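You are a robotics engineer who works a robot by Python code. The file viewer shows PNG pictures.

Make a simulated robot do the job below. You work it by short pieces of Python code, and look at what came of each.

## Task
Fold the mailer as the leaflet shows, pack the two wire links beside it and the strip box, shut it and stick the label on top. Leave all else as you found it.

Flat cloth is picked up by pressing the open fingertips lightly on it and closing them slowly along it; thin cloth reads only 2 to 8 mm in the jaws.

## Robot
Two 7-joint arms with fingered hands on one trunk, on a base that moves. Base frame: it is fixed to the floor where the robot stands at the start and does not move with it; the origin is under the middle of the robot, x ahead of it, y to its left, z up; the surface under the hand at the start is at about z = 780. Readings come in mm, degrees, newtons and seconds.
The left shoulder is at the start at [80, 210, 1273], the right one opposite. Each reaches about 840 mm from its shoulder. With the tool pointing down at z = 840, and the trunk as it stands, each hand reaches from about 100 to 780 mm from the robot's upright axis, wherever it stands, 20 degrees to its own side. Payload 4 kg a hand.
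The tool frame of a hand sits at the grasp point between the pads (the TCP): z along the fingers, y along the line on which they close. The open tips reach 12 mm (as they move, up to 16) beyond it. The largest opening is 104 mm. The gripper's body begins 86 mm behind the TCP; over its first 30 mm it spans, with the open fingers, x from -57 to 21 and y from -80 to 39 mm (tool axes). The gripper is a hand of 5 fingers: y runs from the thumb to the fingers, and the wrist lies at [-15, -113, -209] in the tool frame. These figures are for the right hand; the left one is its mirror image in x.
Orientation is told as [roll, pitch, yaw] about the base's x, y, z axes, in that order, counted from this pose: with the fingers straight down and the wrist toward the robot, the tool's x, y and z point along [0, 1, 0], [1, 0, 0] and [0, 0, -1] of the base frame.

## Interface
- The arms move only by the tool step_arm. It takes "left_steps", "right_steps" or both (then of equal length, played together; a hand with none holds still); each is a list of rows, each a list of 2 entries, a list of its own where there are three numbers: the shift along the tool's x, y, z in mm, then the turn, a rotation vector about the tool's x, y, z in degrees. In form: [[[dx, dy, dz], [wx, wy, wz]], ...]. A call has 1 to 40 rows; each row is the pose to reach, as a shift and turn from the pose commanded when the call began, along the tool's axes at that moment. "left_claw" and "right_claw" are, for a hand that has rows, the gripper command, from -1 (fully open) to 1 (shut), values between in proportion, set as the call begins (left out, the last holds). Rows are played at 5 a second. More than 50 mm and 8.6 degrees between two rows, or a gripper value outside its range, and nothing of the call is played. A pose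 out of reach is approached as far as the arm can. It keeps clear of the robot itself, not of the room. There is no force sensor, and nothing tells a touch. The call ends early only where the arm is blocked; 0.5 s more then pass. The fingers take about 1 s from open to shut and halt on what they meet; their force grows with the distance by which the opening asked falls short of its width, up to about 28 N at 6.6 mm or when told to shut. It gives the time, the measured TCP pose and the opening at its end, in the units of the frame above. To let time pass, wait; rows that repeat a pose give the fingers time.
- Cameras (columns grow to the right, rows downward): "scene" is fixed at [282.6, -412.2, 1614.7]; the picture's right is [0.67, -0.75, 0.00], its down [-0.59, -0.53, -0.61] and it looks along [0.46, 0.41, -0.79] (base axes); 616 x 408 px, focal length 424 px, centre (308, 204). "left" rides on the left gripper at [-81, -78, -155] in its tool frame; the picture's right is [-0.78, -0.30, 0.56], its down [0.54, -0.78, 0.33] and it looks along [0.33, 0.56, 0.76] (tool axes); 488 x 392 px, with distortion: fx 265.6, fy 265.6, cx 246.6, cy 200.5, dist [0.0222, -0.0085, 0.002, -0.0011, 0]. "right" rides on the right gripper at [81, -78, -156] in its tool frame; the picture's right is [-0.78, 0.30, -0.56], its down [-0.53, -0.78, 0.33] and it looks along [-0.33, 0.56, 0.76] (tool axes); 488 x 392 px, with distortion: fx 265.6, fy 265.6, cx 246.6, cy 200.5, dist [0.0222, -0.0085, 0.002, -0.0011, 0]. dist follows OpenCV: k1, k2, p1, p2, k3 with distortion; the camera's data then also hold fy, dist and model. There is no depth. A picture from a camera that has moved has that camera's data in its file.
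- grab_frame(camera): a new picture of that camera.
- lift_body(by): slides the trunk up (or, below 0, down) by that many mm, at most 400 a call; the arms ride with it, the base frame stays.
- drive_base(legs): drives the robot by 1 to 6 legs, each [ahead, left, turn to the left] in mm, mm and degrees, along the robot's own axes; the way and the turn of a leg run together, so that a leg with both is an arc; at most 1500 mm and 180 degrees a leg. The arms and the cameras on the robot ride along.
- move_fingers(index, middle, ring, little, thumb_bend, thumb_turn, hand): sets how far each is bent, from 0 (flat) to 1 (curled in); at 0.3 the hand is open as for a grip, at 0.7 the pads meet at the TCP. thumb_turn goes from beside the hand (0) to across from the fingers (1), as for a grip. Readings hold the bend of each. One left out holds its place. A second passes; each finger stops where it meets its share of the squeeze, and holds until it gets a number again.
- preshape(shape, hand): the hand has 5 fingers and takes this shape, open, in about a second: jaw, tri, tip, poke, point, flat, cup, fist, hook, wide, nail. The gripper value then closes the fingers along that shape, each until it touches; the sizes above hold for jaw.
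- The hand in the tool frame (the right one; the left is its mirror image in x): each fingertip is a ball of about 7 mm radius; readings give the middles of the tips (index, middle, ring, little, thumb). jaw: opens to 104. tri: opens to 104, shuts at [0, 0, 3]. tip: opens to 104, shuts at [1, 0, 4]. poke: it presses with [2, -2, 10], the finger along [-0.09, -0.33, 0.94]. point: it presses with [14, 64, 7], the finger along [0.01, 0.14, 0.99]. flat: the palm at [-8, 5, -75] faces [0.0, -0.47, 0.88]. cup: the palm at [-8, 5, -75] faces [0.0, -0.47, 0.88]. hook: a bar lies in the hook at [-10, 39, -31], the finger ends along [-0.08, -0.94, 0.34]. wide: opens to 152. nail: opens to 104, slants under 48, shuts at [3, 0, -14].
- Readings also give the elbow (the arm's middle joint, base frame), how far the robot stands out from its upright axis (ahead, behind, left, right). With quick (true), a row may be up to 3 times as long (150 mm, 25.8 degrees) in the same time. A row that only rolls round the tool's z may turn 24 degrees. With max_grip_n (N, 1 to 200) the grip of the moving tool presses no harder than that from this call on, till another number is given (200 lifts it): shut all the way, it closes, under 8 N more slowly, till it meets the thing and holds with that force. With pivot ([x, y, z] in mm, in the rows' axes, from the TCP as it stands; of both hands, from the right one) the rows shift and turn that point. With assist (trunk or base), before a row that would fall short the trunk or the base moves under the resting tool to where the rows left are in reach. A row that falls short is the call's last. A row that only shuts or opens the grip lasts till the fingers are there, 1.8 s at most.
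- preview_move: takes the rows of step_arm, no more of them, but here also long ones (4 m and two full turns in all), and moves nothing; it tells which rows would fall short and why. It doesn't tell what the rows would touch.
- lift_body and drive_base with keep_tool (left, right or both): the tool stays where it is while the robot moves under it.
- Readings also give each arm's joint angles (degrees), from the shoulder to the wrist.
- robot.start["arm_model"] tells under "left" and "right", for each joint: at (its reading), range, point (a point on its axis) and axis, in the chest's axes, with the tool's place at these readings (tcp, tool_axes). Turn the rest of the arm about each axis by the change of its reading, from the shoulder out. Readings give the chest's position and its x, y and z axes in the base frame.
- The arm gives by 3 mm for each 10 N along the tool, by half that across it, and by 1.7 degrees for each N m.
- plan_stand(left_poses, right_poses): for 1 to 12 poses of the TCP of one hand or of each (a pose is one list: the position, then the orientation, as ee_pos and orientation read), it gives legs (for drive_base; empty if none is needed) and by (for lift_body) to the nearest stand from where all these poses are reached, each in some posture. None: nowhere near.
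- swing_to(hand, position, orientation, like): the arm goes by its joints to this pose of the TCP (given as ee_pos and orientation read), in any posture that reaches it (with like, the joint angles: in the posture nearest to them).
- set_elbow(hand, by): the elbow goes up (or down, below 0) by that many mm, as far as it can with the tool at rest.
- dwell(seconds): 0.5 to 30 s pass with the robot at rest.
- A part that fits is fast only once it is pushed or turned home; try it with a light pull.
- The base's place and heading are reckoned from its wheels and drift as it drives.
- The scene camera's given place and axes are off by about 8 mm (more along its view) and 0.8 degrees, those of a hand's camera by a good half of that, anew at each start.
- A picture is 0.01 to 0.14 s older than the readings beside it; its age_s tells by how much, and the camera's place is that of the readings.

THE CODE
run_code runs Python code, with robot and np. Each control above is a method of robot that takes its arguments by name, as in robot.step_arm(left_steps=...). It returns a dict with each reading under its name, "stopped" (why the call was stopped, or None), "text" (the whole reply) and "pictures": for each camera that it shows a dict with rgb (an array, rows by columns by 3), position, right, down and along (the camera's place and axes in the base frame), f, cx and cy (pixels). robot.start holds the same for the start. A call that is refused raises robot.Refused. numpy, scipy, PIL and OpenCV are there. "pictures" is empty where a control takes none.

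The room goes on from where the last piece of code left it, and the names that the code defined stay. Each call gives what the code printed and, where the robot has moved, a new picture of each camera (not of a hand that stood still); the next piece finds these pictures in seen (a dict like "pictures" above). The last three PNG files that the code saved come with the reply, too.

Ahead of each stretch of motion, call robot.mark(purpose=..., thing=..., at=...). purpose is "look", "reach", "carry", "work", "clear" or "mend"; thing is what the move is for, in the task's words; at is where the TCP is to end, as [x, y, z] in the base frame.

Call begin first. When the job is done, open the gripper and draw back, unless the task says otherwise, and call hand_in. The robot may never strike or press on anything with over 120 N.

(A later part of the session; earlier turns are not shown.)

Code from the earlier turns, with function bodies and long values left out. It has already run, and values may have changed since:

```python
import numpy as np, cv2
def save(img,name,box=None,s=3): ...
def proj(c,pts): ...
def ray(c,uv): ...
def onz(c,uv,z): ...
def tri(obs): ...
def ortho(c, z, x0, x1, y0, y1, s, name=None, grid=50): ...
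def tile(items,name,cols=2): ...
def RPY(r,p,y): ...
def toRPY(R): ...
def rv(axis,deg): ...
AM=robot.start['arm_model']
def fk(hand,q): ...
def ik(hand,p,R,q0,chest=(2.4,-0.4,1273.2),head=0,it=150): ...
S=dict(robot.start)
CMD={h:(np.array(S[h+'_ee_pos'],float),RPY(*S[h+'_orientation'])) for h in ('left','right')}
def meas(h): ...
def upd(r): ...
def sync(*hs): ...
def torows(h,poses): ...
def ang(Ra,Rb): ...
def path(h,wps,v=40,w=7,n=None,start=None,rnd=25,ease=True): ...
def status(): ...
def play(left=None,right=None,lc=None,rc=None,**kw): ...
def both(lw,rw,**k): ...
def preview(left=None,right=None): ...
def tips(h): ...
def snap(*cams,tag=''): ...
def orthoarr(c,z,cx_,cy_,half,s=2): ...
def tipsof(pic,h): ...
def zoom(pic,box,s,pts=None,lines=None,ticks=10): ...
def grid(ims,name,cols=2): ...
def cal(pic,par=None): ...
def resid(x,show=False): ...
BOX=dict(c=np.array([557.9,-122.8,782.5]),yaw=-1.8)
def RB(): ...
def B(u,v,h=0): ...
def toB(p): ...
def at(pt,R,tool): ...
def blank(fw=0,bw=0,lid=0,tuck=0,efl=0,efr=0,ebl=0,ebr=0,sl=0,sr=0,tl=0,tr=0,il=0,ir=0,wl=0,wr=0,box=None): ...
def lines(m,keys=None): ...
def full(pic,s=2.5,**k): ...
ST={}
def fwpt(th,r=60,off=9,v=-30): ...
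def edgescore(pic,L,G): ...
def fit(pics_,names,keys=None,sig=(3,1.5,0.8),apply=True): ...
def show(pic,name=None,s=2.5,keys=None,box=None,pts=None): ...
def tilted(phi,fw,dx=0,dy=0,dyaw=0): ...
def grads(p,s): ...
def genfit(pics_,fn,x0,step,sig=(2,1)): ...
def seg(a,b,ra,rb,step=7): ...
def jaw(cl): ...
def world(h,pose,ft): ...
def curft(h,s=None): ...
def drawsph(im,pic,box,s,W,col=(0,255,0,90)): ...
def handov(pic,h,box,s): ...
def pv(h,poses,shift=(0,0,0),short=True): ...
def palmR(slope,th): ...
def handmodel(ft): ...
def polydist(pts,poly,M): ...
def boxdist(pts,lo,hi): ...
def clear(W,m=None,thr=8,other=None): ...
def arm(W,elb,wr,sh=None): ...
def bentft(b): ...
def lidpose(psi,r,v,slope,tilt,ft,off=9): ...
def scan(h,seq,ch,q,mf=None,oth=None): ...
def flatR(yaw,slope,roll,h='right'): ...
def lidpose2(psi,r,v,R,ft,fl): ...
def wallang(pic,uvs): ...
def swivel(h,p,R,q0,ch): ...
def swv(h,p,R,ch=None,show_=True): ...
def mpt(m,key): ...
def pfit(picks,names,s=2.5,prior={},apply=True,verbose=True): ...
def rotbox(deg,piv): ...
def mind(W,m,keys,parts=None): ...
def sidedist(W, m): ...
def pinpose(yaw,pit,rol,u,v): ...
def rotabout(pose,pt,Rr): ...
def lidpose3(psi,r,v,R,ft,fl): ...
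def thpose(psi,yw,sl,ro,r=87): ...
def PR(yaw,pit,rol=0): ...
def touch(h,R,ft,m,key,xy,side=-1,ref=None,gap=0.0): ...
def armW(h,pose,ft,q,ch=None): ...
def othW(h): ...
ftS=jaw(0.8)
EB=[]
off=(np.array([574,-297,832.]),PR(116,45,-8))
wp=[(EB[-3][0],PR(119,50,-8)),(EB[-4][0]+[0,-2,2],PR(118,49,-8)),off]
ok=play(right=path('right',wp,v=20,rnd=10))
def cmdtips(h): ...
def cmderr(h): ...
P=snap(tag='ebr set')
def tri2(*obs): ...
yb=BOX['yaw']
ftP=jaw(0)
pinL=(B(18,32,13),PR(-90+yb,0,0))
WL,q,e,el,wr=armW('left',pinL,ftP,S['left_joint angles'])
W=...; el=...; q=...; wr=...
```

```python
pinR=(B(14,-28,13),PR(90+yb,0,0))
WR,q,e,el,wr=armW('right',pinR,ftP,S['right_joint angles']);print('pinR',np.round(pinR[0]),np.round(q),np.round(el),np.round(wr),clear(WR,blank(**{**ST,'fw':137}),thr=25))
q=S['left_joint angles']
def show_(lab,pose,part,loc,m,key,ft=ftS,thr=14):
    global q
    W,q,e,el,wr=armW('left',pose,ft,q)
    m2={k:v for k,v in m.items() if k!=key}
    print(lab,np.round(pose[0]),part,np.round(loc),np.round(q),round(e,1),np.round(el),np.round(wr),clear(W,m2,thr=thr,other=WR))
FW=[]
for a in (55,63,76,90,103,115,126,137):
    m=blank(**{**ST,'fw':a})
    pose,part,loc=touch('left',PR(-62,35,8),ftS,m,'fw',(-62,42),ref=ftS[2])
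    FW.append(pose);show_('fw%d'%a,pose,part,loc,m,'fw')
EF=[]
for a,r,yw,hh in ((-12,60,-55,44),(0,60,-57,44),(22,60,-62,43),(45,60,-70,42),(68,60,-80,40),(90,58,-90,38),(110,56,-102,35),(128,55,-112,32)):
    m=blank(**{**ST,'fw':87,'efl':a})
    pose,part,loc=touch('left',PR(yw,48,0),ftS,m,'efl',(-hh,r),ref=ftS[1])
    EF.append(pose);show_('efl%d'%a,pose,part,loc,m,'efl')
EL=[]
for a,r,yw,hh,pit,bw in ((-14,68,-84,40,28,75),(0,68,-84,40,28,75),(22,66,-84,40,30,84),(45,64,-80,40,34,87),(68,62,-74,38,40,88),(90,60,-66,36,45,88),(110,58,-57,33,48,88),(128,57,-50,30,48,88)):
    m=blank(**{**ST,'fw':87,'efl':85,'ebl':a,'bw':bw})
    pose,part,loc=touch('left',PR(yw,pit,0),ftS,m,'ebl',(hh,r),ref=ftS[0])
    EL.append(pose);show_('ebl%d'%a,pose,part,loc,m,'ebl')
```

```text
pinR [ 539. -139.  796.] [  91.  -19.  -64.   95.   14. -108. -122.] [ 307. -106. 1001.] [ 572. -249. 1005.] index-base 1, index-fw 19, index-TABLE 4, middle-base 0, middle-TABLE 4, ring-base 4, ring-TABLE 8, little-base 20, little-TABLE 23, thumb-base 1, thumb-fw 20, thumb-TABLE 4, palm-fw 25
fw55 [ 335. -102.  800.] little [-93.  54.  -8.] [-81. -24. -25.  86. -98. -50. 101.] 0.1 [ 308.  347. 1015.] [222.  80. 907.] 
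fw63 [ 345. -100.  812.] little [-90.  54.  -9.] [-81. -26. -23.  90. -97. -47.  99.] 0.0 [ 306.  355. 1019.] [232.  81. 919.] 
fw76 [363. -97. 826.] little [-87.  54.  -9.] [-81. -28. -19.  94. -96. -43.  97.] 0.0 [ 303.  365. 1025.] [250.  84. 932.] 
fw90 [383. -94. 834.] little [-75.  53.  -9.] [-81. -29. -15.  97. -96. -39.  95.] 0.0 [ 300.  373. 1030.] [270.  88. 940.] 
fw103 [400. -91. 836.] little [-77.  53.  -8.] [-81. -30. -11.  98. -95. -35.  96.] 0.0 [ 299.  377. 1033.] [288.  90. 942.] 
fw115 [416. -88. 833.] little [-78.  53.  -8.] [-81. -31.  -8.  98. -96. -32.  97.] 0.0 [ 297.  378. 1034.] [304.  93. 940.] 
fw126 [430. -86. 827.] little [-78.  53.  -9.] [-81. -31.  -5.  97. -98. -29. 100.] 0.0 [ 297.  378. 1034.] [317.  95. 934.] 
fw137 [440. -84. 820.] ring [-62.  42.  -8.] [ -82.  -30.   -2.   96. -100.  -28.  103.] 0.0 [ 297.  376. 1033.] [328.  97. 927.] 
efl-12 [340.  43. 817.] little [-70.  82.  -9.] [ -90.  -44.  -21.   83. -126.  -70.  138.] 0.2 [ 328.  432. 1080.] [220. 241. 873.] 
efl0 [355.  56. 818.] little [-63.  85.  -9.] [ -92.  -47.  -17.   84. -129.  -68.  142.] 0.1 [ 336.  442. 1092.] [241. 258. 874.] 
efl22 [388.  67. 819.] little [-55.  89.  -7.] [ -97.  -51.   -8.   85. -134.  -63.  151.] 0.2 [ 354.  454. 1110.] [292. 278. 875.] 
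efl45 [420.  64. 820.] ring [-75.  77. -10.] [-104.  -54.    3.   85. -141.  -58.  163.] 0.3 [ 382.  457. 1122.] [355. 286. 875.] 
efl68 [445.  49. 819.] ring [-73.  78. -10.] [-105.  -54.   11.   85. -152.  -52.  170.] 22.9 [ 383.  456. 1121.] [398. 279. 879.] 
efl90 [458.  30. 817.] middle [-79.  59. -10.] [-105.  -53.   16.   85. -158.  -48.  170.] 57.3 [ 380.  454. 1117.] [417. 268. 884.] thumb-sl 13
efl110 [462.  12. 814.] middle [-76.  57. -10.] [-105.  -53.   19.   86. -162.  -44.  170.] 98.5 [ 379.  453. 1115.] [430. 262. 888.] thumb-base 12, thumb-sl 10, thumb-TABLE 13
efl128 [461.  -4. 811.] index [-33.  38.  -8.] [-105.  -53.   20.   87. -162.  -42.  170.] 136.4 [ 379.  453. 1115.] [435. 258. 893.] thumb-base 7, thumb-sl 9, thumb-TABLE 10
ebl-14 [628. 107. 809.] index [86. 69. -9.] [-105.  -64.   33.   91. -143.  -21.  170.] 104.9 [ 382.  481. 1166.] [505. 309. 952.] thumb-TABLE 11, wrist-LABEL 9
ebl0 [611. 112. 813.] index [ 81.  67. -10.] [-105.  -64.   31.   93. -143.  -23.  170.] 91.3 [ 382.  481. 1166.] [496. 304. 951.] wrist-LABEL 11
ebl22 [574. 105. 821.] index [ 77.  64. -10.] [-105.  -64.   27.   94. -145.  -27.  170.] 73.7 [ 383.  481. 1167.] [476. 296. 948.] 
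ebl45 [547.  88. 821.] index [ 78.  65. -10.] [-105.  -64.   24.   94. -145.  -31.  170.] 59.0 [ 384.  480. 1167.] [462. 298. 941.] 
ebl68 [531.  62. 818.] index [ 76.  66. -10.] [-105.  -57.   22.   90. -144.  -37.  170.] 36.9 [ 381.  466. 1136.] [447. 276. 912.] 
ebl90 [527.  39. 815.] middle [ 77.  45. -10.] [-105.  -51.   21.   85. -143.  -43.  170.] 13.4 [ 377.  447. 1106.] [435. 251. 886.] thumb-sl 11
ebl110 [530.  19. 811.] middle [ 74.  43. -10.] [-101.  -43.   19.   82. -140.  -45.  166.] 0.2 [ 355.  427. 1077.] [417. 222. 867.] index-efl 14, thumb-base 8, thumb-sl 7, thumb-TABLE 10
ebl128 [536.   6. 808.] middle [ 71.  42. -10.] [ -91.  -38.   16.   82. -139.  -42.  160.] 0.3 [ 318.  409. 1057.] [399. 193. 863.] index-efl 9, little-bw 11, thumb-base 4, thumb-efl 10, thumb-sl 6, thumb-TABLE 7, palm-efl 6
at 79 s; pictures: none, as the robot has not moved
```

```python
ftI=ftS.copy();ftI[0]=[7.5,70,-2]
def show2(lab,pose,part,loc,m,key,ft,thr=14,h='left',oth=None):
    W=world(h,pose,ft);m2={k:v for k,v in m.items() if k!=key}
    rest=min((polydist(v[:,:3],m[key],m['_'+key])-v[:,3]-1.5).min() for k,v in W.items() if k!=part)
    s=1 if h=='left' else -1
    print(lab,np.round(pose[0]),part,np.round(loc),'next %.0f'%rest,'wr',np.round(pose[0]+pose[1]@np.array([15*s,-113,-209])),clear(W,m2,thr=thr,other=oth))
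EF=[]
for a,r,yw,hh in ((-14,62,-70,46),(0,62,-70,46),(22,62,-72,45),(45,62,-76,44),(68,63,-82,42),(90,64,-88,39),(110,66,-94,36),(128,68,-100,33)):
    m=blank(**{**ST,'fw':88,'efl':a})
    pose,part,loc=touch('left',PR(yw,18,0),ftI,m,'efl',(-hh,r),ref=ftI[0])
    EF.append(pose);show2('efl%d'%a,pose,part,loc,m,'efl',ftI,oth=WR)
EL=[]
for a,r,yw,hh,pit,bw in ((-14,62,-86,44,16,75),(0,62,-86,44,16,75),(22,62,-85,44,16,84),(45,62,-83,43,17,87),(68,63,-80,41,18,88),(90,64,-76,39,18,88),(110,66,-72,36,18,88),(128,68,-68,33,18,88)):
    m=blank(**{**ST,'fw':87,'efl':85,'ebl':a,'bw':bw})
    pose,part,loc=touch('left',PR(yw,pit,0),ftI,m,'ebl',(hh,r),ref=ftI[0])
    EL.append(pose);show2('ebl%d'%a,pose,part,loc,m,'ebl',ftI,oth=WR)
aboveF=(np.array([345,-100,890.]),PR(-55,28,4))
print(pv('left',path('left',[aboveF]+FW+FW[::-1][1:5]+EF+EL,v=50,w=8)[::2][:40]))
```

```text
efl-14 [350. 110. 804.] middle [-57.  92.  -6.] next 7 wr [305. 277. 967.] 
efl0 [380. 123. 805.] index [-46.  62.  -8.] next 3 wr [335. 290. 968.] 
efl22 [406. 126. 804.] index [-45.  62.  -8.] next 7 wr [367. 294. 968.] middle-il 13, thumb-il 6
efl45 [434. 120. 804.] index [-44.  62.  -8.] next 14 wr [407. 290. 968.] middle-tl 14, middle-il 13, thumb-il 5, thumb-TABLE 12
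efl68 [461. 105. 803.] index [-42.  63.  -9.] next 21 wr [452. 277. 967.] middle-sl 12, middle-tl 14, thumb-sl 12, thumb-tl 7, thumb-il 4, thumb-TABLE 7
efl90 [481.  83. 800.] index [-39.  64.  -8.] next 27 wr [490. 256. 964.] middle-sl 9, middle-TABLE 12, ring-sl 13, thumb-sl 1, thumb-tl 4, thumb-il 9, thumb-TABLE 4
efl110 [492.  60. 797.] index [-36.  66.  -8.] next 32 wr [519. 230. 961.] middle-sl 6, middle-TABLE 9, ring-sl 10, ring-TABLE 13, thumb-sl -2, thumb-TABLE 1
efl128 [497.  37. 794.] index [-33.  68.  -9.] next 34 wr [541. 204. 958.] middle-base 5, middle-sl 3, middle-TABLE 6, ring-base 7, ring-sl 7, ring-TABLE 10, thumb-sl -5, thumb-TABLE -2
ebl-14 [625. 155. 794.] index [ 73.  84. -10.] next 22 wr [628. 322. 964.] middle-TABLE 6, ring-TABLE 10, thumb-TABLE -1, palm-LABEL 14, wrist-LABEL 9
ebl0 [605. 159. 800.] index [ 73.  86. -10.] next 24 wr [608. 326. 969.] middle-TABLE 11, thumb-TABLE 4, wrist-LABEL 14
ebl22 [567. 152. 807.] index [44. 62. -8.] next 27 wr [567. 319. 976.] thumb-il 10, thumb-TABLE 11
ebl45 [541. 137. 805.] index [43. 62. -8.] next 33 wr [536. 306. 972.] middle-il 14, thumb-il 6, thumb-TABLE 9
ebl68 [523. 115. 802.] index [41. 63. -9.] next 34 wr [508. 287. 966.] middle-sl 11, middle-tl 12, middle-TABLE 14, thumb-sl 11, thumb-tl 7, thumb-il 3, thumb-TABLE 6
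ebl90 [513.  91. 800.] index [39. 64. -8.] next 31 wr [486. 261. 964.] middle-sl 9, middle-TABLE 12, ring-sl 13, thumb-sl 1, thumb-tl 3, thumb-il 7, thumb-TABLE 4
ebl110 [511.  67. 797.] index [36. 66. -8.] next 26 wr [473. 235. 961.] index-efl 14, middle-sl 6, middle-TABLE 9, ring-sl 10, ring-TABLE 13, thumb-sl -2, thumb-TABLE 1
ebl128 [516.  46. 794.] index [33. 68. -8.] next 17 wr [466. 212. 958.] index-efl 13, middle-base 13, middle-sl 3, middle-TABLE 6, ring-sl 7, ring-TABLE 10, thumb-sl -5, thumb-TABLE -2
left hand would fall short: row 10, 11, 12, 13, 14, 15, 16, 17 (row 10: joint 2, 7 at its end (1 is at the shoulder); short by 5.0 mm and 0.0 degrees; another posture of the arm reaches the last pose; with assist the robot looks for a place from which the rows are in reach)
at 79 s; pictures: scene
```

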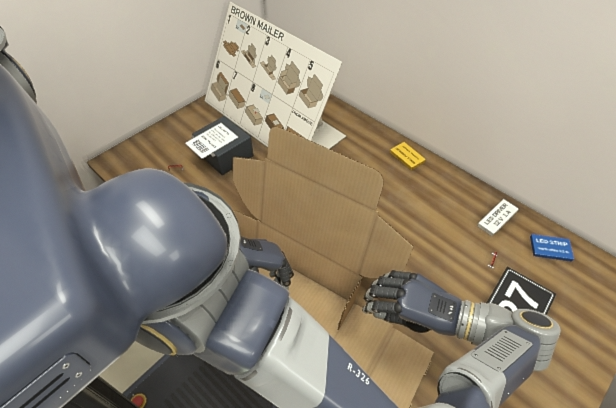

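```python
def wrap(a): return (np.array(a)+180)%360-180
def sub1(a,u,v):
    u=u-a*(a@u);v=v-a*(a@v);return np.degrees(np.arctan2(a@np.cross(u,v),u@v))
def sub2(a1,a2,u,v):
    # rv(a1,t1) rv(a2,t2) u = v
    c=a1@a2;al=(c*(a2@u)-a1@v)/(c*c-1);be=(c*(a1@v)-a2@u)/(c*c-1);n=np.cross(a1,a2)
    g2=(u@u-al*al-be*be-2*al*be*c)/(n@n);g=np.sqrt(max(g2,0));out=[]
    for s in (1,-1):
        z=al*a1+be*a2+s*g*n;out.append((sub1(a1,z,v),sub1(a2,u,z)))
    return out
def postures(h,p,R,sw,ch=None,head=None):
    ch=np.array(S['chest position'] if ch is None else ch);head=S['robot x, y, heading'][2] if head is None else head
    m=AM[h];A=[np.array(a)/np.linalg.norm(a) for a in m['axis']];Pn=np.array(m['point']);q0=np.array(m['at']);lim=np.array(m['range'])
    Rc=rv([0,0,1],head);Rt=Rc.T@R;pc=Rc.T@(np.array(p)-ch)
    Sh,E0,W0=Pn[1],Pn[3],Pn[5];Rt0=np.array(m['tool_axes']).T
    Wt=pc+Rt@Rt0.T@(W0-np.array(m['tcp']))
    l1=np.linalg.norm(E0-Sh);l2=np.linalg.norm(W0-E0);d=Wt-Sh;D=np.linalg.norm(d);d=d/D
    if D>l1+l2-3: return []
    a=(l1*l1-l2*l2+D*D)/(2*D);rho=np.sqrt(l1*l1-a*a);s=1 if h=='left' else -1
    e1=np.array([0,0,-1.]);e1-=d*(e1@d);e1/=np.linalg.norm(e1);e2=np.cross(d,e1)*s
    E=Sh+d*a+rho*(e1*np.cos(np.radians(sw))+e2*np.sin(np.radians(sw)))
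    out=[]
    for t1,t2 in sub2(A[0],A[1],(E0-Sh)/l1,(E-Sh)/l1):
        R2=rv(A[0],t1)@rv(A[1],t2)
        for t3,t4 in sub2(A[2],A[3],(W0-E0)/l2,R2.T@(Wt-E)/l2):
            if wrap(q0[3]+t4)<0: continue
            R4=R2@rv(A[2],t3)@rv(A[3],t4);Rw=R4.T@Rt@Rt0.T
            for t5,t6 in sub2(A[4],A[5],A[6],Rw@A[6]):
                R7=(rv(A[4],t5)@rv(A[5],t6)).T@Rw;x=np.cross(A[6],[0,1,0.3])
                q=wrap(q0+[t1,t2,t3,t4,t5,t6,sub1(A[6],x,R7@x)])
                out.append((q,np.minimum(q-lim[:,0],lim[:,1]-q).min(),Rc@E+ch,Rc@Wt+ch))
    return out
def pmap(h,pose,lab='',ch=None,head=None,sws=range(-40,121,10),full=False):
    rows={}
    for sw in sws:
        for q,mg,E,W in postures(h,*pose,sw,ch,head):
            if mg>2: rows.setdefault(('+' if q[1]>0 else '-')+('+' if q[5]>0 else '-'),[]).append((sw,q,mg,E))
    print(lab,np.round(pose[0]))
    for k,v in rows.items():
        b=max(v,key=lambda x:x[2]);print('    q2q6',k,'sw',[x[0] for x in v],'best',b[0],np.round(b[1]).astype(int).tolist(),np.round(b[3]).astype(int).tolist())
pmap('left',meas('left'),'now')
for i in (0,3,7): pmap('left',FW[i],'FW%d'%i)
for i in (0,3,7): pmap('left',EF[i],'EF%d'%i)
for i in (0,7): pmap('left',EL[i],'EL%d'%i)
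```

```text
now [ 488. -132.  899.]
    q2q6 -- sw [-40, -30, -20, -10, 0] best 0 [-62, -4, -4, 111, -11, -68, 46] [305, 247, 984]
    q2q6 +- sw [10, 20, 30, 40, 50, 60, 70, 80, 90, 100, 110, 120] best 40 [25, 37, -112, 116, 4, -71, 81] [471, 282, 1032]
    q2q6 ++ sw [100, 110, 120] best 120 [-18, 95, -136, 117, -159, 60, -29] [609, 122, 1289]
FW0 [ 335. -102.  800.]
    q2q6 -- sw [-40, -30, -20, 120] best -40 [-64, -28, -30, 87, -110, -40, 105] [253, 354, 1027]
    q2q6 -+ sw [-40, -30, -20, 120] best -40 [-64, -28, -30, 87, 70, 40, -75] [253, 354, 1027]
FW3 [383. -94. 834.]
    q2q6 -- sw [-40, -30, -20, -10] best -30 [-69, -31, -19, 97, -103, -32, 97] [260, 372, 1037]
    q2q6 -+ sw [-40, -30, -20, -10] best -30 [-69, -31, -19, 97, 77, 32, -83] [260, 372, 1037]
FW7 [440. -84. 820.]
    q2q6 -+ sw [-40, -30, -20, -10, 0, 10] best -10 [-72, -31, -6, 96, 73, 23, -75] [272, 372, 1034]
    q2q6 -- sw [-30, -20, -10, 0, 10] best -10 [-72, -31, -6, 96, -107, -23, 105] [272, 372, 1034]
EF0 [350. 110. 804.]
    q2q6 -- sw [30, 40, 50, 60, 70, 80, 90, 100, 110, 120] best 60 [36, -48, 13, 108, 56, -95, -131] [130, 70, 1098]
    q2q6 -+ sw [30, 40, 50, 60, 70, 80, 90, 100, 110, 120] best 60 [36, -48, 13, 108, -124, 95, 49] [130, 70, 1098]
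EF3 [434. 120. 804.]
    q2q6 -- sw [-20, -10, 0, 10, 20, 30, 40, 50, 60, 70, 80, 90, 100, 110] best 30 [3, -36, 15, 105, 65, -82, -108] [131, 202, 1050]
    q2q6 -+ sw [-20, -10, 0, 10, 20, 30, 40, 50, 60, 70, 80, 90, 100, 110] best 30 [3, -36, 15, 105, -115, 82, 72] [131, 202, 1050]
EF7 [497.  37. 794.]
    q2q6 -- sw [-40, -30, -20, -10, 0, 10, 20, 30, 40, 50, 60, 70] best 30 [-65, -21, 40, 92, 71, -72, -94] [271, 326, 1009]
    q2q6 -+ sw [-40, -30, -20, -10, 0, 10, 20, 30, 40, 50, 60, 70] best 30 [-65, -21, 40, 92, -109, 72, 86] [271, 326, 1009]
    q2q6 +- sw [40, 50, 60, 70, 80, 90, 100] best 50 [91, 39, -131, 97, 90, -58, -91] [315, 385, 1038]
    q2q6 ++ sw [40, 50, 60, 70, 80, 90, 100, 110] best 50 [91, 39, -131, 97, -90, 58, 89] [315, 385, 1038]
EL0 [625. 155. 794.]
    q2q6 +- sw [-40, -30, -20, -10, 0, 10, 20, 30, 40, 50, 60, 70, 80, 90, 100, 110] best 70 [77, 50, -112, 79, 111, -59, -98] [368, 423, 1075]
    q2q6 ++ sw [-30, -20, -10, 0, 10, 20, 30, 40, 50, 60, 70, 80, 90, 100, 110, 120] best 70 [77, 50, -112, 79, -69, 59, 82] [368, 423, 1075]
    q2q6 -- sw [20, 30, 40, 50, 60, 70] best 30 [-93, -17, 92, 78, 71, -82, -98] [330, 318, 1002]
    q2q6 -+ sw [20, 30, 40, 50, 60, 70] best 30 [-93, -17, 92, 78, -109, 82, 82] [330, 318, 1002]
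EL7 [516.  46. 794.]
    q2q6 -- sw [-40, -30, -20, -10, 0, 10, 20, 30, 40, 50, 60, 70, 80] best 0 [1, -26, -1, 100, 58, -64, -92] [172, 208, 1022]
    q2q6 -+ sw [-40, -30, -20, -10, 0, 10, 20, 30, 40, 50, 60, 70, 80] best 0 [1, -26, -1, 100, -122, 64, 88] [172, 208, 1022]
at 79 s; pictures: none, as the robot has not moved
```

```python
def mkFW(yw,pit,rol,v=42,verbose=False):
    out=[]
    for a in (55,63,76,90,103,115,126,137):
        m=blank(**{**ST,'fw':a})
        pose,part,loc=touch('left',PR(yw,pit,rol),ftS,m,'fw',(-60,v),ref=ftS[2])
        out.append(pose)
        if verbose: show2('fw%d'%a,pose,part,loc,m,'fw',ftS,oth=WR)
    return out
EF=[]
for a,r,yw,hh in ((-14,64,-74,48),(0,64,-74,48),(22,64,-75,48),(45,64,-78,47),(68,64,-82,45),(90,65,-88,42),(110,67,-93,39),(128,69,-98,37)):
    m=blank(**{**ST,'fw':88,'efl':a})
    pose,part,loc=touch('left',PR(yw,9,0),ftI,m,'efl',(-hh,r),ref=ftI[0])
    EF.append(pose);show2('efl%d'%a,pose,part,loc,m,'efl',ftI,oth=WR,thr=9)
EL=[]
for a,r,yw,hh,pit,bw in ((-14,62,-86,50,9,75),(0,62,-86,48,9,75),(22,62,-85,47,9,84),(45,62,-83,46,9,87),(68,63,-80,44,9,88),(90,64,-76,42,9,88),(110,66,-72,39,9,88),(128,68,-68,37,9,88)):
    m=blank(**{**ST,'fw':87,'efl':85,'ebl':a,'bw':bw})
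    pose,part,loc=touch('left',PR(yw,pit,0),ftI,m,'ebl',(hh,r),ref=ftI[0])
    EL.append(pose);show2('ebl%d'%a,pose,part,loc,m,'ebl',ftI,oth=WR,thr=9)
for yw,pit,rol in ((-65,10,0),(-80,10,-10),(-50,5,0)):
    FW=mkFW(yw,pit,rol)
    aboveF=(np.array([355,-100,890.]),FW[0][1])
    print(yw,pit,rol,pv('left',[aboveF,FW[0],FW[3],FW[7],FW[2],EF[0],EF[3],EF[7],EL[0],EL[7]]))
    pmap('left',FW[0]);pmap('left',FW[7])
pmap('left',EF[0])
```

```text
efl-14 [336. 108. 815.] ring [-67.  93.  -5.] next 12 wr [ 310.  251. 1004.] 
efl0 [383. 129. 817.] index [-48.  64.  -8.] next 3 wr [ 358.  271. 1006.] 
efl22 [409. 131. 818.] index [-48.  64.  -8.] next 6 wr [ 386.  274. 1007.] 
efl45 [437. 124. 818.] index [-47.  64.  -8.] next 12 wr [ 422.  269. 1007.] 
efl68 [462. 108. 817.] index [-45.  64.  -9.] next 19 wr [ 457.  253. 1005.] 
efl90 [482.  86. 814.] index [-42.  65.  -8.] next 25 wr [ 492.  231. 1003.] 
efl110 [492.  63. 811.] index [-39.  67.  -8.] next 30 wr [ 515.  206. 1000.] 
efl128 [495.  40. 809.] index [-37.  69.  -8.] next 33 wr [530. 181. 997.] 
ebl-14 [624. 158. 809.] index [82. 80. -7.] next 19 wr [629. 303. 998.] 
ebl0 [605. 161. 812.] index [ 74.  78. -10.] next 21 wr [ 610.  306. 1001.] 
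ebl22 [567. 154. 818.] index [47. 62. -8.] next 26 wr [ 569.  299. 1007.] 
ebl45 [541. 139. 817.] index [46. 62. -8.] next 32 wr [ 539.  284. 1006.] 
ebl68 [523. 118. 815.] index [44. 63. -9.] next 32 wr [ 512.  263. 1004.] 
ebl90 [513.  93. 814.] index [42. 64. -8.] next 29 wr [ 492.  237. 1003.] 
ebl110 [511.  70. 811.] index [39. 66. -8.] next 24 wr [ 480.  211. 1000.] 
ebl128 [515.  49. 809.] index [37. 68. -9.] next 14 wr [475. 188. 997.] 
-65 10 0 every row is in reach
 [322. -98. 799.]
    q2q6 -- sw [-40, -30, -20, -10, 0] best -20 [-68, -24, -22, 103, -38, -40, 41] [272, 342, 1017]
    q2q6 -+ sw [-40, -30, -20, -10, 0] best -20 [-68, -24, -22, 103, 142, 40, -139] [272, 342, 1017]
    q2q6 +- sw [40, 50, 60, 70, 80, 90] best 70 [-20, 54, -140, 109, -14, -77, 110] [540, 132, 1091]
    q2q6 ++ sw [40, 50, 60] best 50 [-2, 44, -142, 109, 157, 71, -85] [517, 206, 1054]
 [436. -79. 828.]
    q2q6 -- sw [-40, -30, -20, -10, 0, 10, 20] best -10 [-47, -24, -12, 109, 3, -39, -11] [227, 315, 1017]
    q2q6 +- sw [50, 60, 70, 80, 90] best 70 [21, 57, -141, 116, -16, -52, 82] [545, 301, 1103]
-80 10 -10 every row is in reach
 [311. -91. 795.]
    q2q6 -- sw [-40, -30, -20, -10, 0, 10] best -10 [-67, -27, -10, 103, 16, -32, -14] [265, 351, 1023]
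    q2q6 -+ sw [-40, -30, -20] best -40 [-25, -35, -27, 104, -151, 41, 129] [154, 291, 1046]
 [435. -71. 835.]
    q2q6 -- sw [-40, -30, -20, -10, 0, 10, 20, 30] best 0 [-42, -18, -1, 107, 40, -59, -47] [239, 286, 1003]
    q2q6 -+ sw [-40, -30, -20, -10, 0, 10, 20, 30] best 10 [-64, -19, 13, 107, -139, 54, 141] [271, 316, 1006]
    q2q6 +- sw [30, 40, 50, 60, 70, 80, 90, 100, 110] best 60 [49, 50, -135, 113, 38, -27, 9] [463, 377, 1076]
    q2q6 ++ sw [30, 40, 70, 110] best 70 [41, 56, -135, 113, -151, 23, -155] [500, 369, 1099]
-50 5 0 every row is in reach
 [ 322. -106.  800.]
    q2q6 -- sw [-40, -30, -20, -10] best -20 [-59, -18, -36, 100, -44, -57, 55] [267, 304, 1002]
    q2q6 -+ sw [-40, -30, -20, -10] best -40 [-32, -28, -48, 100, 132, 46, -138] [188, 297, 1028]
    q2q6 +- sw [20, 30, 40, 50, 60, 70, 80, 90, 100, 110] best 50 [-16, 42, -129, 105, -10, -85, 103] [501, 162, 1046]
    q2q6 ++ sw [20, 30, 100, 110] best 30 [5, 30, -135, 105, 159, 80, -92] [454, 224, 1013]
 [437. -87. 828.]
    q2q6 -- sw [-40, -30, -20, -10, 0, 10] best -10 [-53, -19, -17, 108, -21, -51, 25] [255, 302, 1004]
    q2q6 -+ sw [-20, -10, 0, 10] best 10 [-99, -18, 14, 109, 157, 57, -137] [341, 322, 1004]
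    q2q6 +- sw [30, 40, 50, 60, 70, 80, 90, 100, 110] best 60 [14, 51, -133, 114, -7, -69, 86] [535, 265, 1078]
 [336. 108. 815.]
    q2q6 -- sw [20, 30, 40, 50, 60, 70, 80, 90, 100, 110, 120] best 50 [52, -53, 7, 117, 38, -98, -139] [166, 13, 1117]
    q2q6 -+ sw [30, 40, 50, 60, 70, 80, 90, 100, 110, 120] best 50 [52, -53, 7, 117, -142, 98, 41] [166, 13, 1117]
at 79 s; pictures: scene
```

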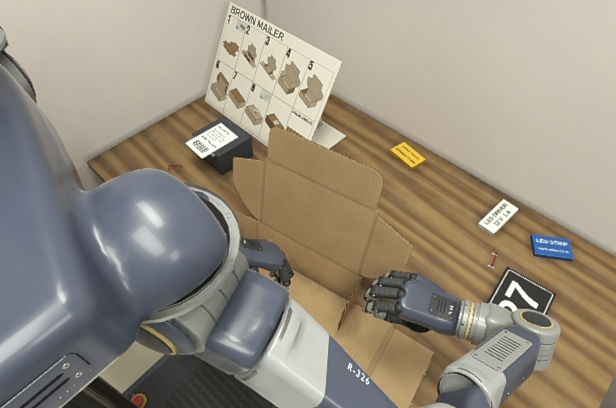

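```python
FW=mkFW(-64,12,7,verbose=True)
aboveF=(np.array([350,-100,885.]),PR(-55,10,3))
pinRp=(pinR[0]+[0,0,-8],pinR[1])
lw=[aboveF,(FW[0][0]+[-2,0,30],FW[0][1]),FW[0]]
rw=[(np.array([548,-185,925.]),PR(104,15,-2)),(pinR[0]+[0,-2,50],pinR[1]),(pinR[0]+[0,0,8],pinR[1])]
d=both(lw,rw,v=40,w=7)
d['right']+= [pinR,pinRp]
worst=[]
for i in range(len(d['left'])):
    a=world('left',d['left'][i],ftS);b=world('right',d['right'][i],jaw(0.3))
    worst.append((clear(a,blank(**ST),thr=6,other=b),clear(b,blank(**ST),thr=6)))
print(worst)
preview(**d)
```

```text
fw55 [328. -98. 799.] little [-87.  37. -10.] next 13 wr [251.  36. 980.] 
fw63 [337. -97. 812.] little [-92.  37.  -8.] next 13 wr [260.  37. 993.] 
fw76 [356. -94. 828.] little [-91.  40.  -8.] next 9 wr [ 279.   40. 1009.] palm-other.fore 20, wrist-other.fore 21
fw90 [378. -90. 837.] little [-89.  42.  -9.] next 10 wr [ 301.   44. 1018.] palm-other.fore 22
fw103 [396. -87. 839.] little [-77.  47.  -9.] next 9 wr [ 319.   47. 1020.] 
fw115 [412. -85. 837.] little [-78.  47.  -8.] next 5 wr [ 335.   49. 1018.] cam-other.fore 22
fw126 [426. -82. 831.] little [-79.  47.  -9.] next 1 wr [ 349.   52. 1012.] cam-other.fore 22
fw137 [437. -81. 824.] ring [-60.  42.  -8.] next 2 wr [ 360.   53. 1005.] 
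[('', ''), ('', ''), ('', ''), ('', ''), ('', ''), ('', ''), ('', ''), ('', ''), ('', ''), ('', '')]
every row is in reach
left fingertips at the last pose, as now bent (base frame): [[332.0, -114.0, 797.0], [347.0, -106.0, 799.0], [361.0, -98.0, 805.0], [373.0, -91.0, 819.0], [325.0, -87.0, 793.0]]
right fingertips at the last pose, as now bent (base frame): [[530.0, -129.0, 783.0], [547.0, -126.0, 783.0], [564.0, -123.0, 787.0], [577.0, -118.0, 799.0], [540.0, -153.0, 784.0]]
at 79 s; pictures: scene
```

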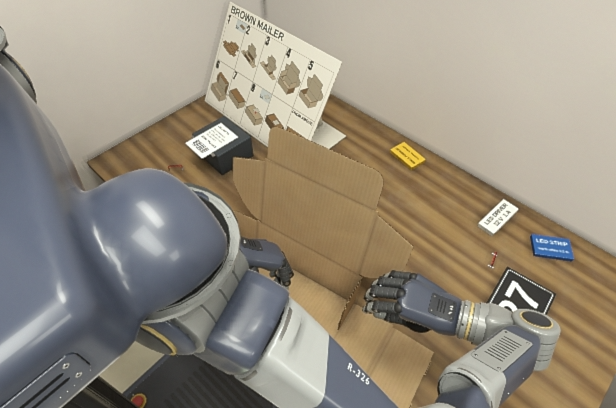

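```python
robot.mark(purpose='reach',thing='mailer front wall',at=np.round(FW[0][0]).tolist())
ok=play(**d,rc=0.0,lc=0.8)
status(); print(curft('right'),tips('right'))
P=snap(tag='pinR')
for k in ('left','right'): show(P[k],k+'.png',2.5)
```

```text
left [330.6 -98.6 798.6] [  6.9 -11.8 -64.2] err [ 2.4 -0.4 -0.6] dang [ 0.1  0.2 -0.2] gap 8.3 q [-90.8, -18.9, -14.1, 99.7, -49.2, -53.1, 57.5] elb [329.2, 327.9, 1006.2]
right [ 539.3 -138.1  795. ] [-0.2 -0.2 99. ] err [0.3 0.8 7.5] dang [ 0.2 -0.2 -0.2] gap 53.4 q [70.7, 56.2, -126.9, 95.1, 88.9, -46.5, -77.0] elb [392.7, -456.3, 1125.2]
t 82.4 chest [242.7, -0.7, 1283.3] [241.4, -2.4, 0.3]
[[  6.   32.8   3.9]
 [-11.5  33.    4.5]
 [-28.4  32.9  -0.5]
 [-43.3  35.2 -11.7]
 [ -0.2 -34.6   2.7]] [[ 528.25 -106.63  791.19]
 [ 545.51 -103.69  790.66]
 [ 562.2  -101.16  795.71]
 [ 576.53  -96.61  806.97]
 [ 544.92 -172.23  792.18]]
at 82 s; pictures: scene, right, left, left.png, right.png
```

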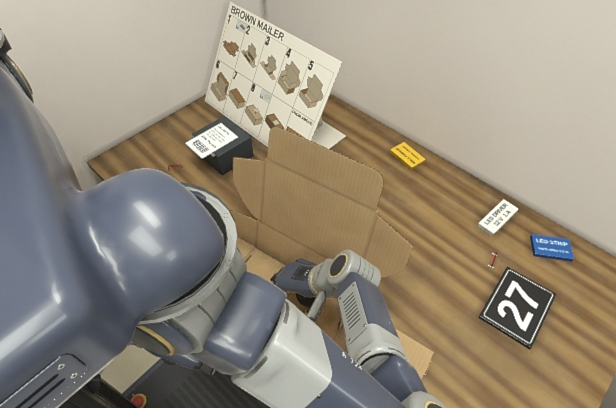

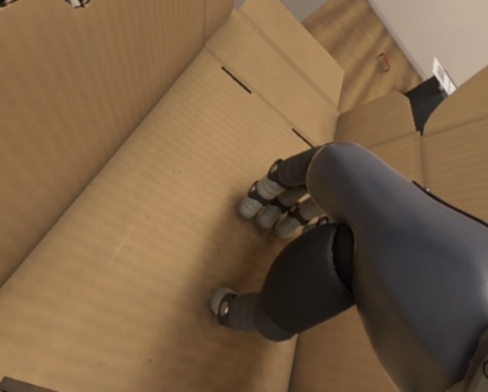

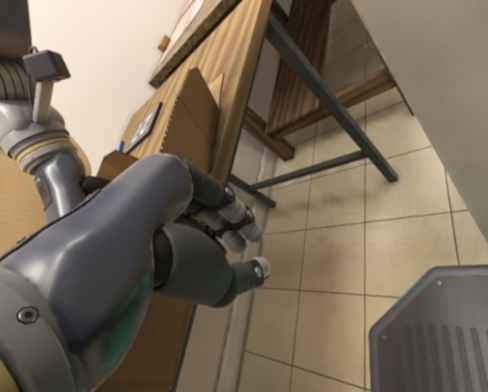

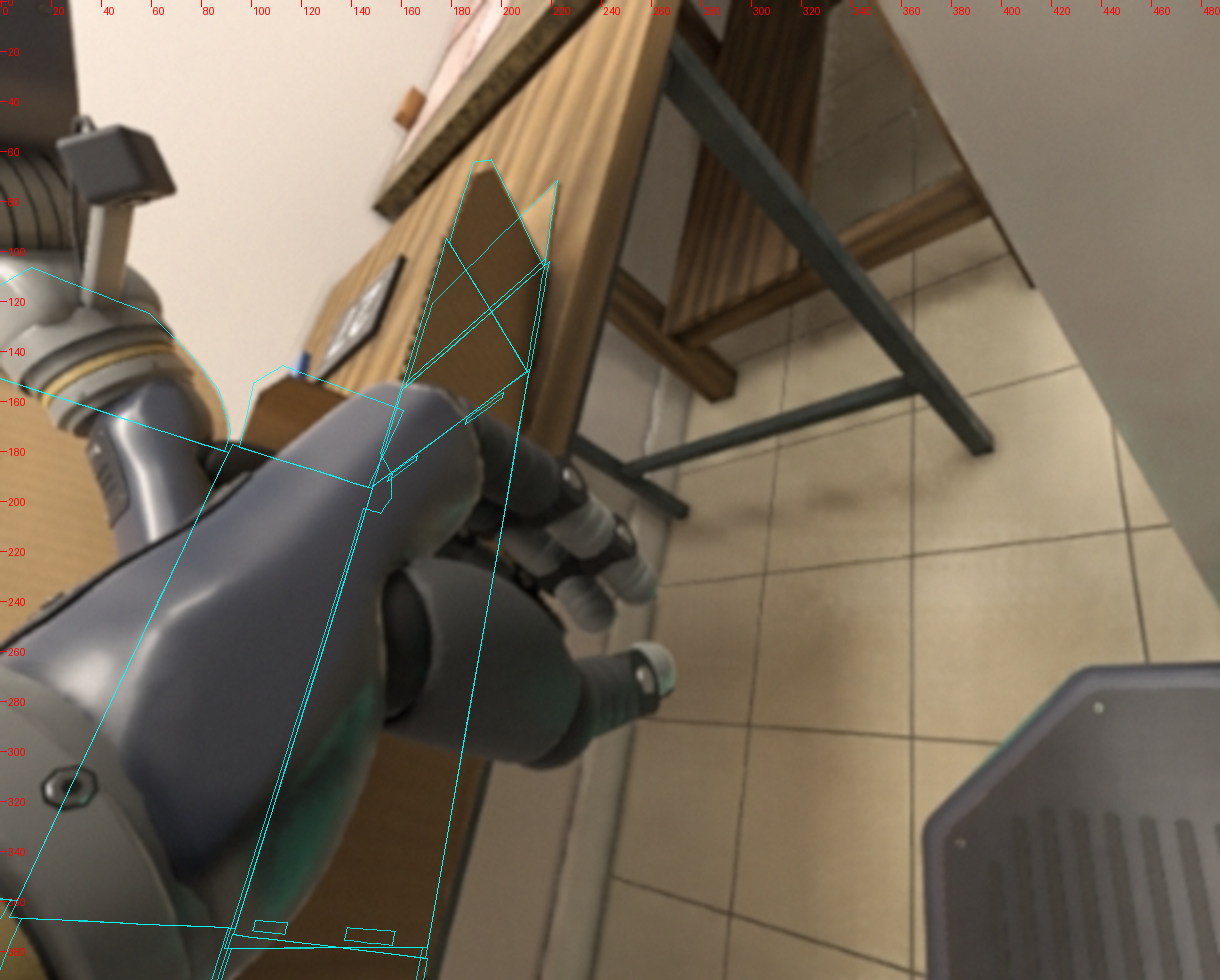

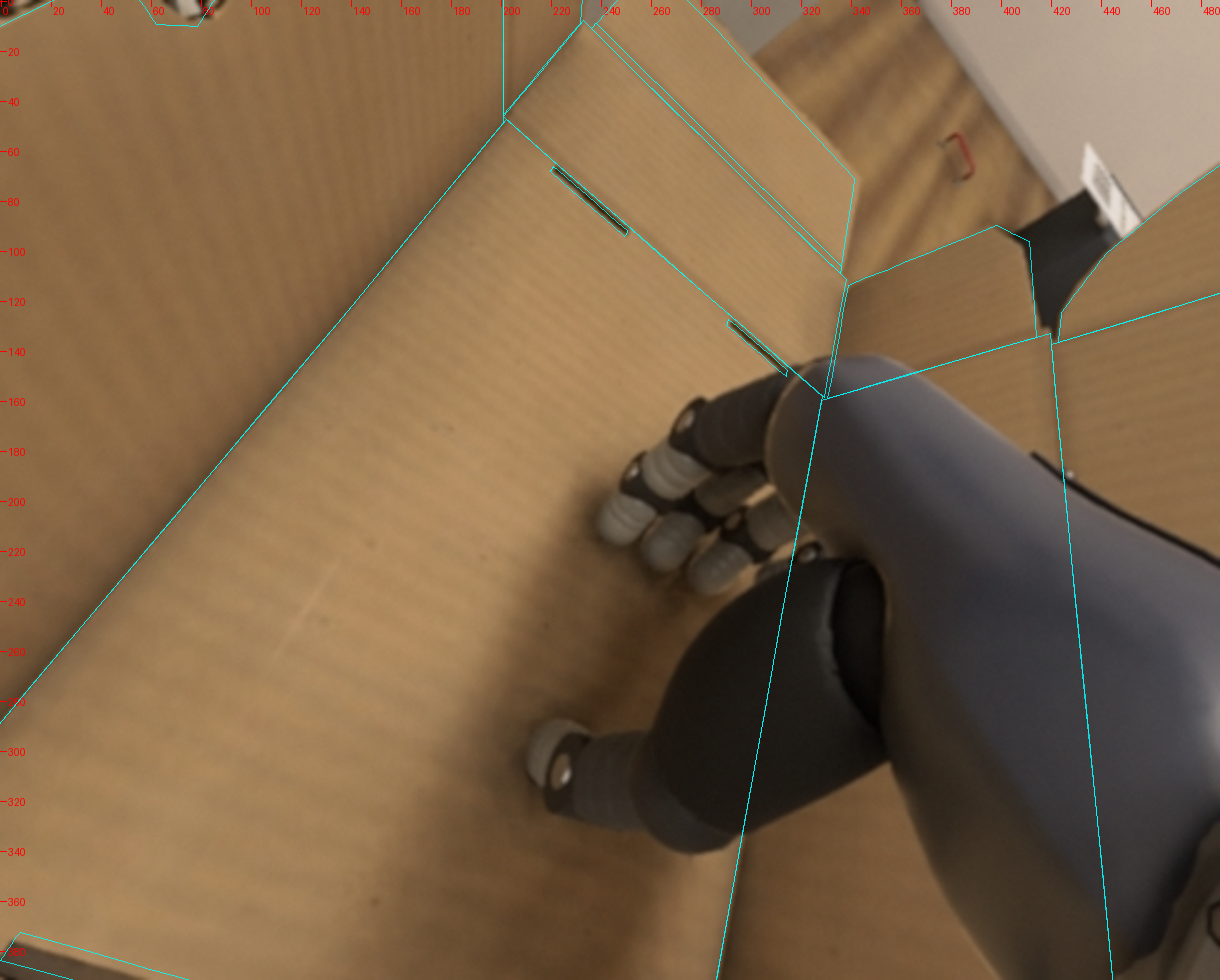

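```python
robot.mark(purpose='work',thing='mailer front wall',at=np.round(FW[-1][0]).tolist())
ok=play(left=path('left',FW[1:],v=16,rnd=10))
status(); print(curft('left'))
P=snap(tag='fw over2')
ST['fw']=135
for k in ('left','right'): show(P[k],k+'.png',2.5)
```

```text
left [437.5 -81.4 827. ] [  7.  -12.2 -64.3] err [ 0.5 -0.9  3.3] dang [-0.2 -0.1 -0.3] gap 8.2 q [-87.5, -24.1, 7.2, 108.2, -24.6, -40.6, 28.3] elb [311.1, 351.4, 1018.7]
right [ 538.9 -138.4  794.7] [-0.3 -0.3 99.1] err [-0.1  0.5  7.2] dang [ 0.3 -0.2 -0.1] gap 51.1 q [70.9, 56.0, -127.0, 94.9, 89.3, -46.6, -77.7] elb [393.9, -459.6, 1126.5]
t 84.9 chest [241.3, -1.0, 1284.1] [241.3, -2.4, 0.3]
[[  6.4  13.    3.8]
 [-11.3  12.7   3.8]
 [-27.3  11.1   0.1]
 [-44.3  15.9 -12.3]
 [ -0.1 -13.2   2.9]]
at 85 s; pictures: scene, left, left.png, right.png
```

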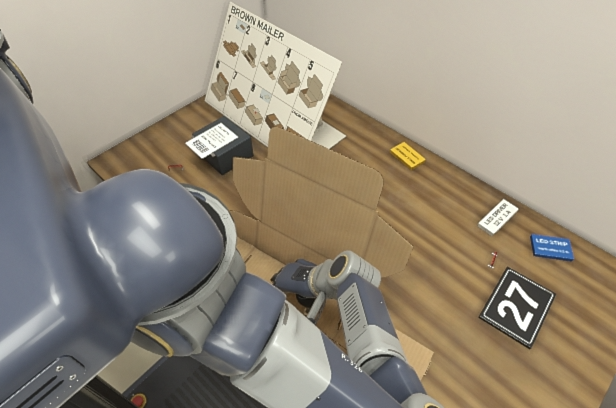

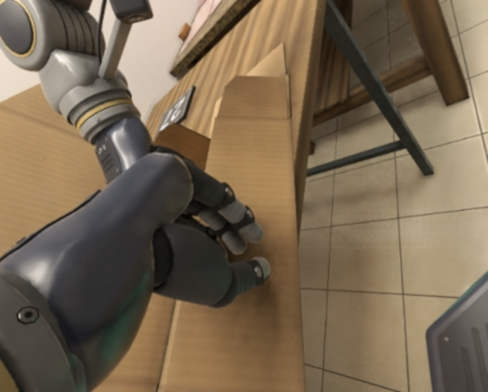

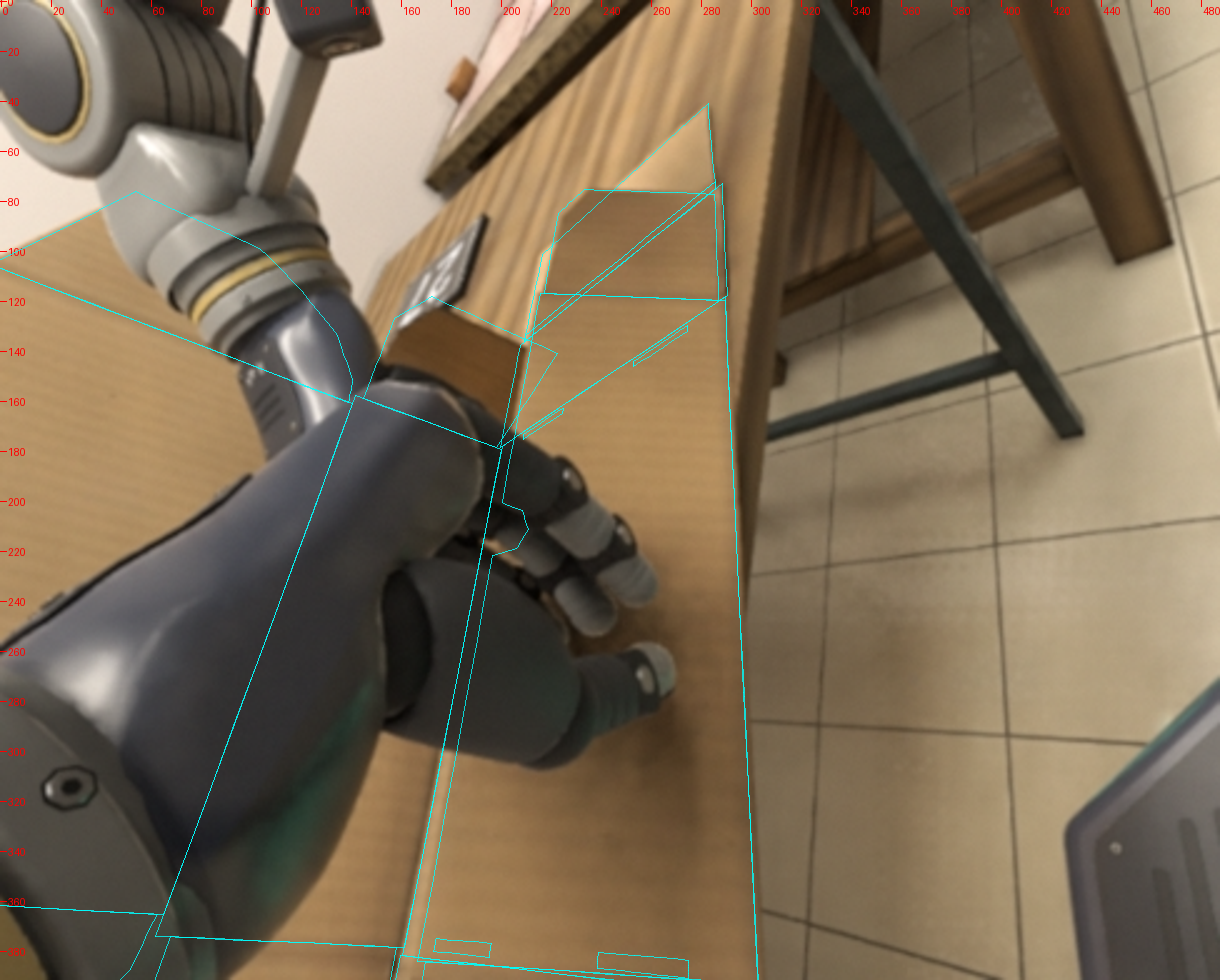

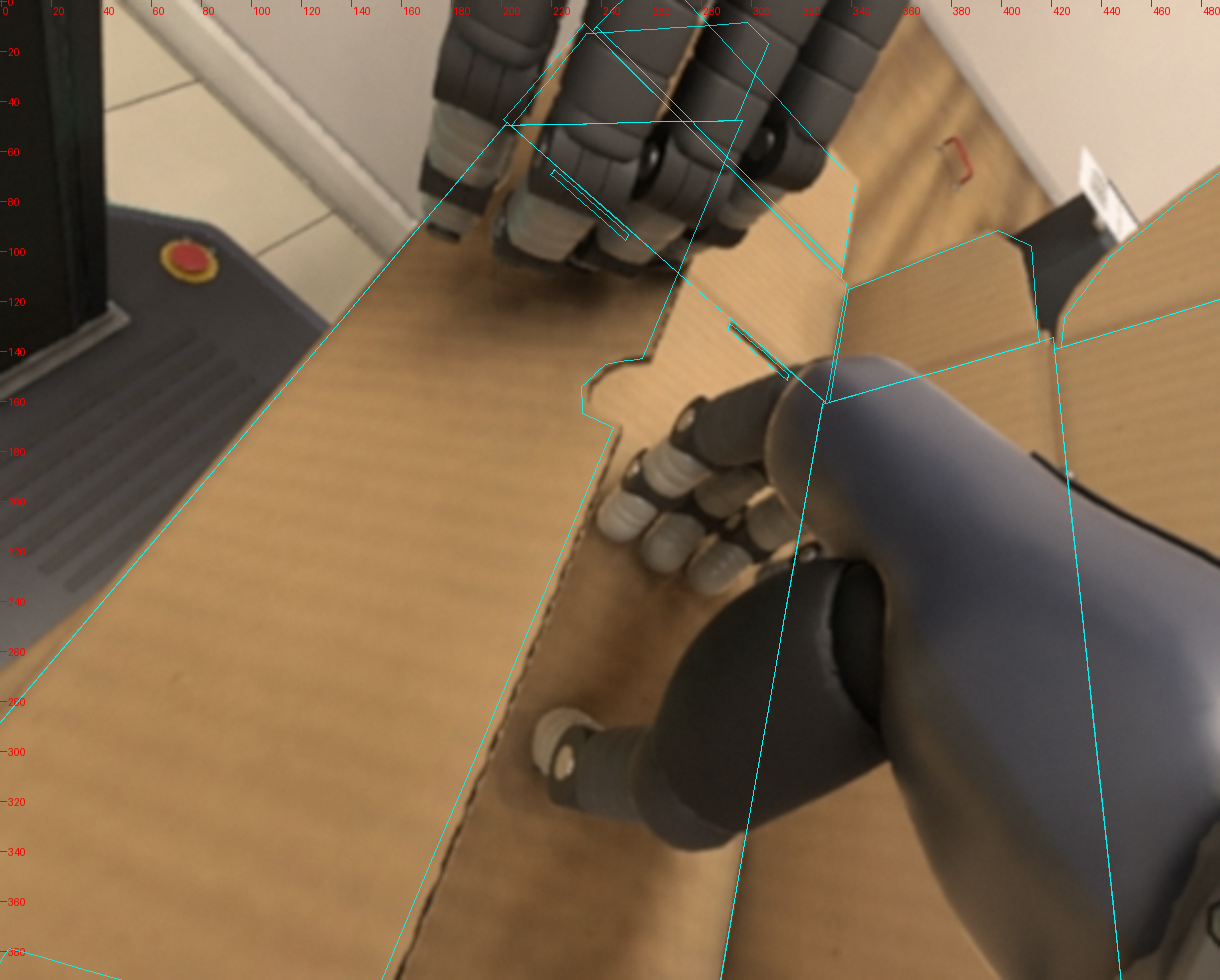

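```python
ST['fw']=88
m=blank(**ST)
e0=(EF[1][0]+RB()@[-20,0,0],EF[1][1])
lw=[FW[6],FW[5],FW[4],FW[3],(np.array([354,-72,830.]),PR(-66,11,5)),(np.array([338,30,820.]),PR(-71,10,2)),(np.array([346,105,817.]),EF[1][1]),e0]
pl=path('left',lw[:4],v=22,rnd=8)[:-1]
pl=pl+path('left',lw[3:],v=38,start=pl[-1],rnd=20)
print([clear(world('left',p,ftS),m,thr=6) for p in pl],clear(world('left',e0,ftI),m,thr=25))
preview(left=pl+EF[1:])
robot.mark(purpose='reach',thing='mailer front left ear',at=np.round(e0[0]).tolist())
ok=play(left=pl)
upd(robot.move_fingers(index=0.22,hand='left'))
status(); print(curft('left'))
P=snap(tag='fw set2')
for k in ('left','right'): show(P[k],k+'.png',2.5)
```

```text
['index-fw -8, middle-fw 5, thumb-fw -5', 'middle-fw -9, ring-fw 3', 'ring-fw -7, little-fw -2', 'little-fw 3', '', '', '', '', 'little-efl -0', 'ring-efl 4, little-efl 4', ''] index-efl 20, middle-efl 8, ring-efl 8
every row is in reach
left fingertips at the last pose, as now bent (base frame): [[490.0, 27.0, 807.0], [507.0, 26.0, 806.0], [523.0, 25.0, 810.0], [539.0, 20.0, 823.0], [499.0, 52.0, 804.0]]
left [365.7 124.6 816.3] [  0.1  -9.2 -74. ] err [ 2.3 -0.7 -0.9] dang [-0.2 -0.2  0. ] gap 61.9 q [-37.8, -61.4, 13.6, 116.0, 74.3, -40.4, -93.6] elb [103.9, 370.2, 1154.7]
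right [ 539.1 -135.5  794.1] [-0.2 -0.2 99. ] err [0.1 3.4 6.6] dang [ 0.2 -0.2 -0.2] gap 52.6 q [70.8, 56.0, -127.0, 95.0, 89.2, -46.4, -77.4] elb [392.8, -457.5, 1125.4]
t 92.7 chest [241.9, 0.1, 1283.7] [241.4, -2.4, 0.3]
[[  7.   62.5   1.2]
 [-11.3  12.7   3.8]
 [-28.5  12.1   0.2]
 [-41.6  15.2 -12.1]
 [ -0.1 -13.2   2.9]]
at 93 s; pictures: scene, left, left.png, right.png
```

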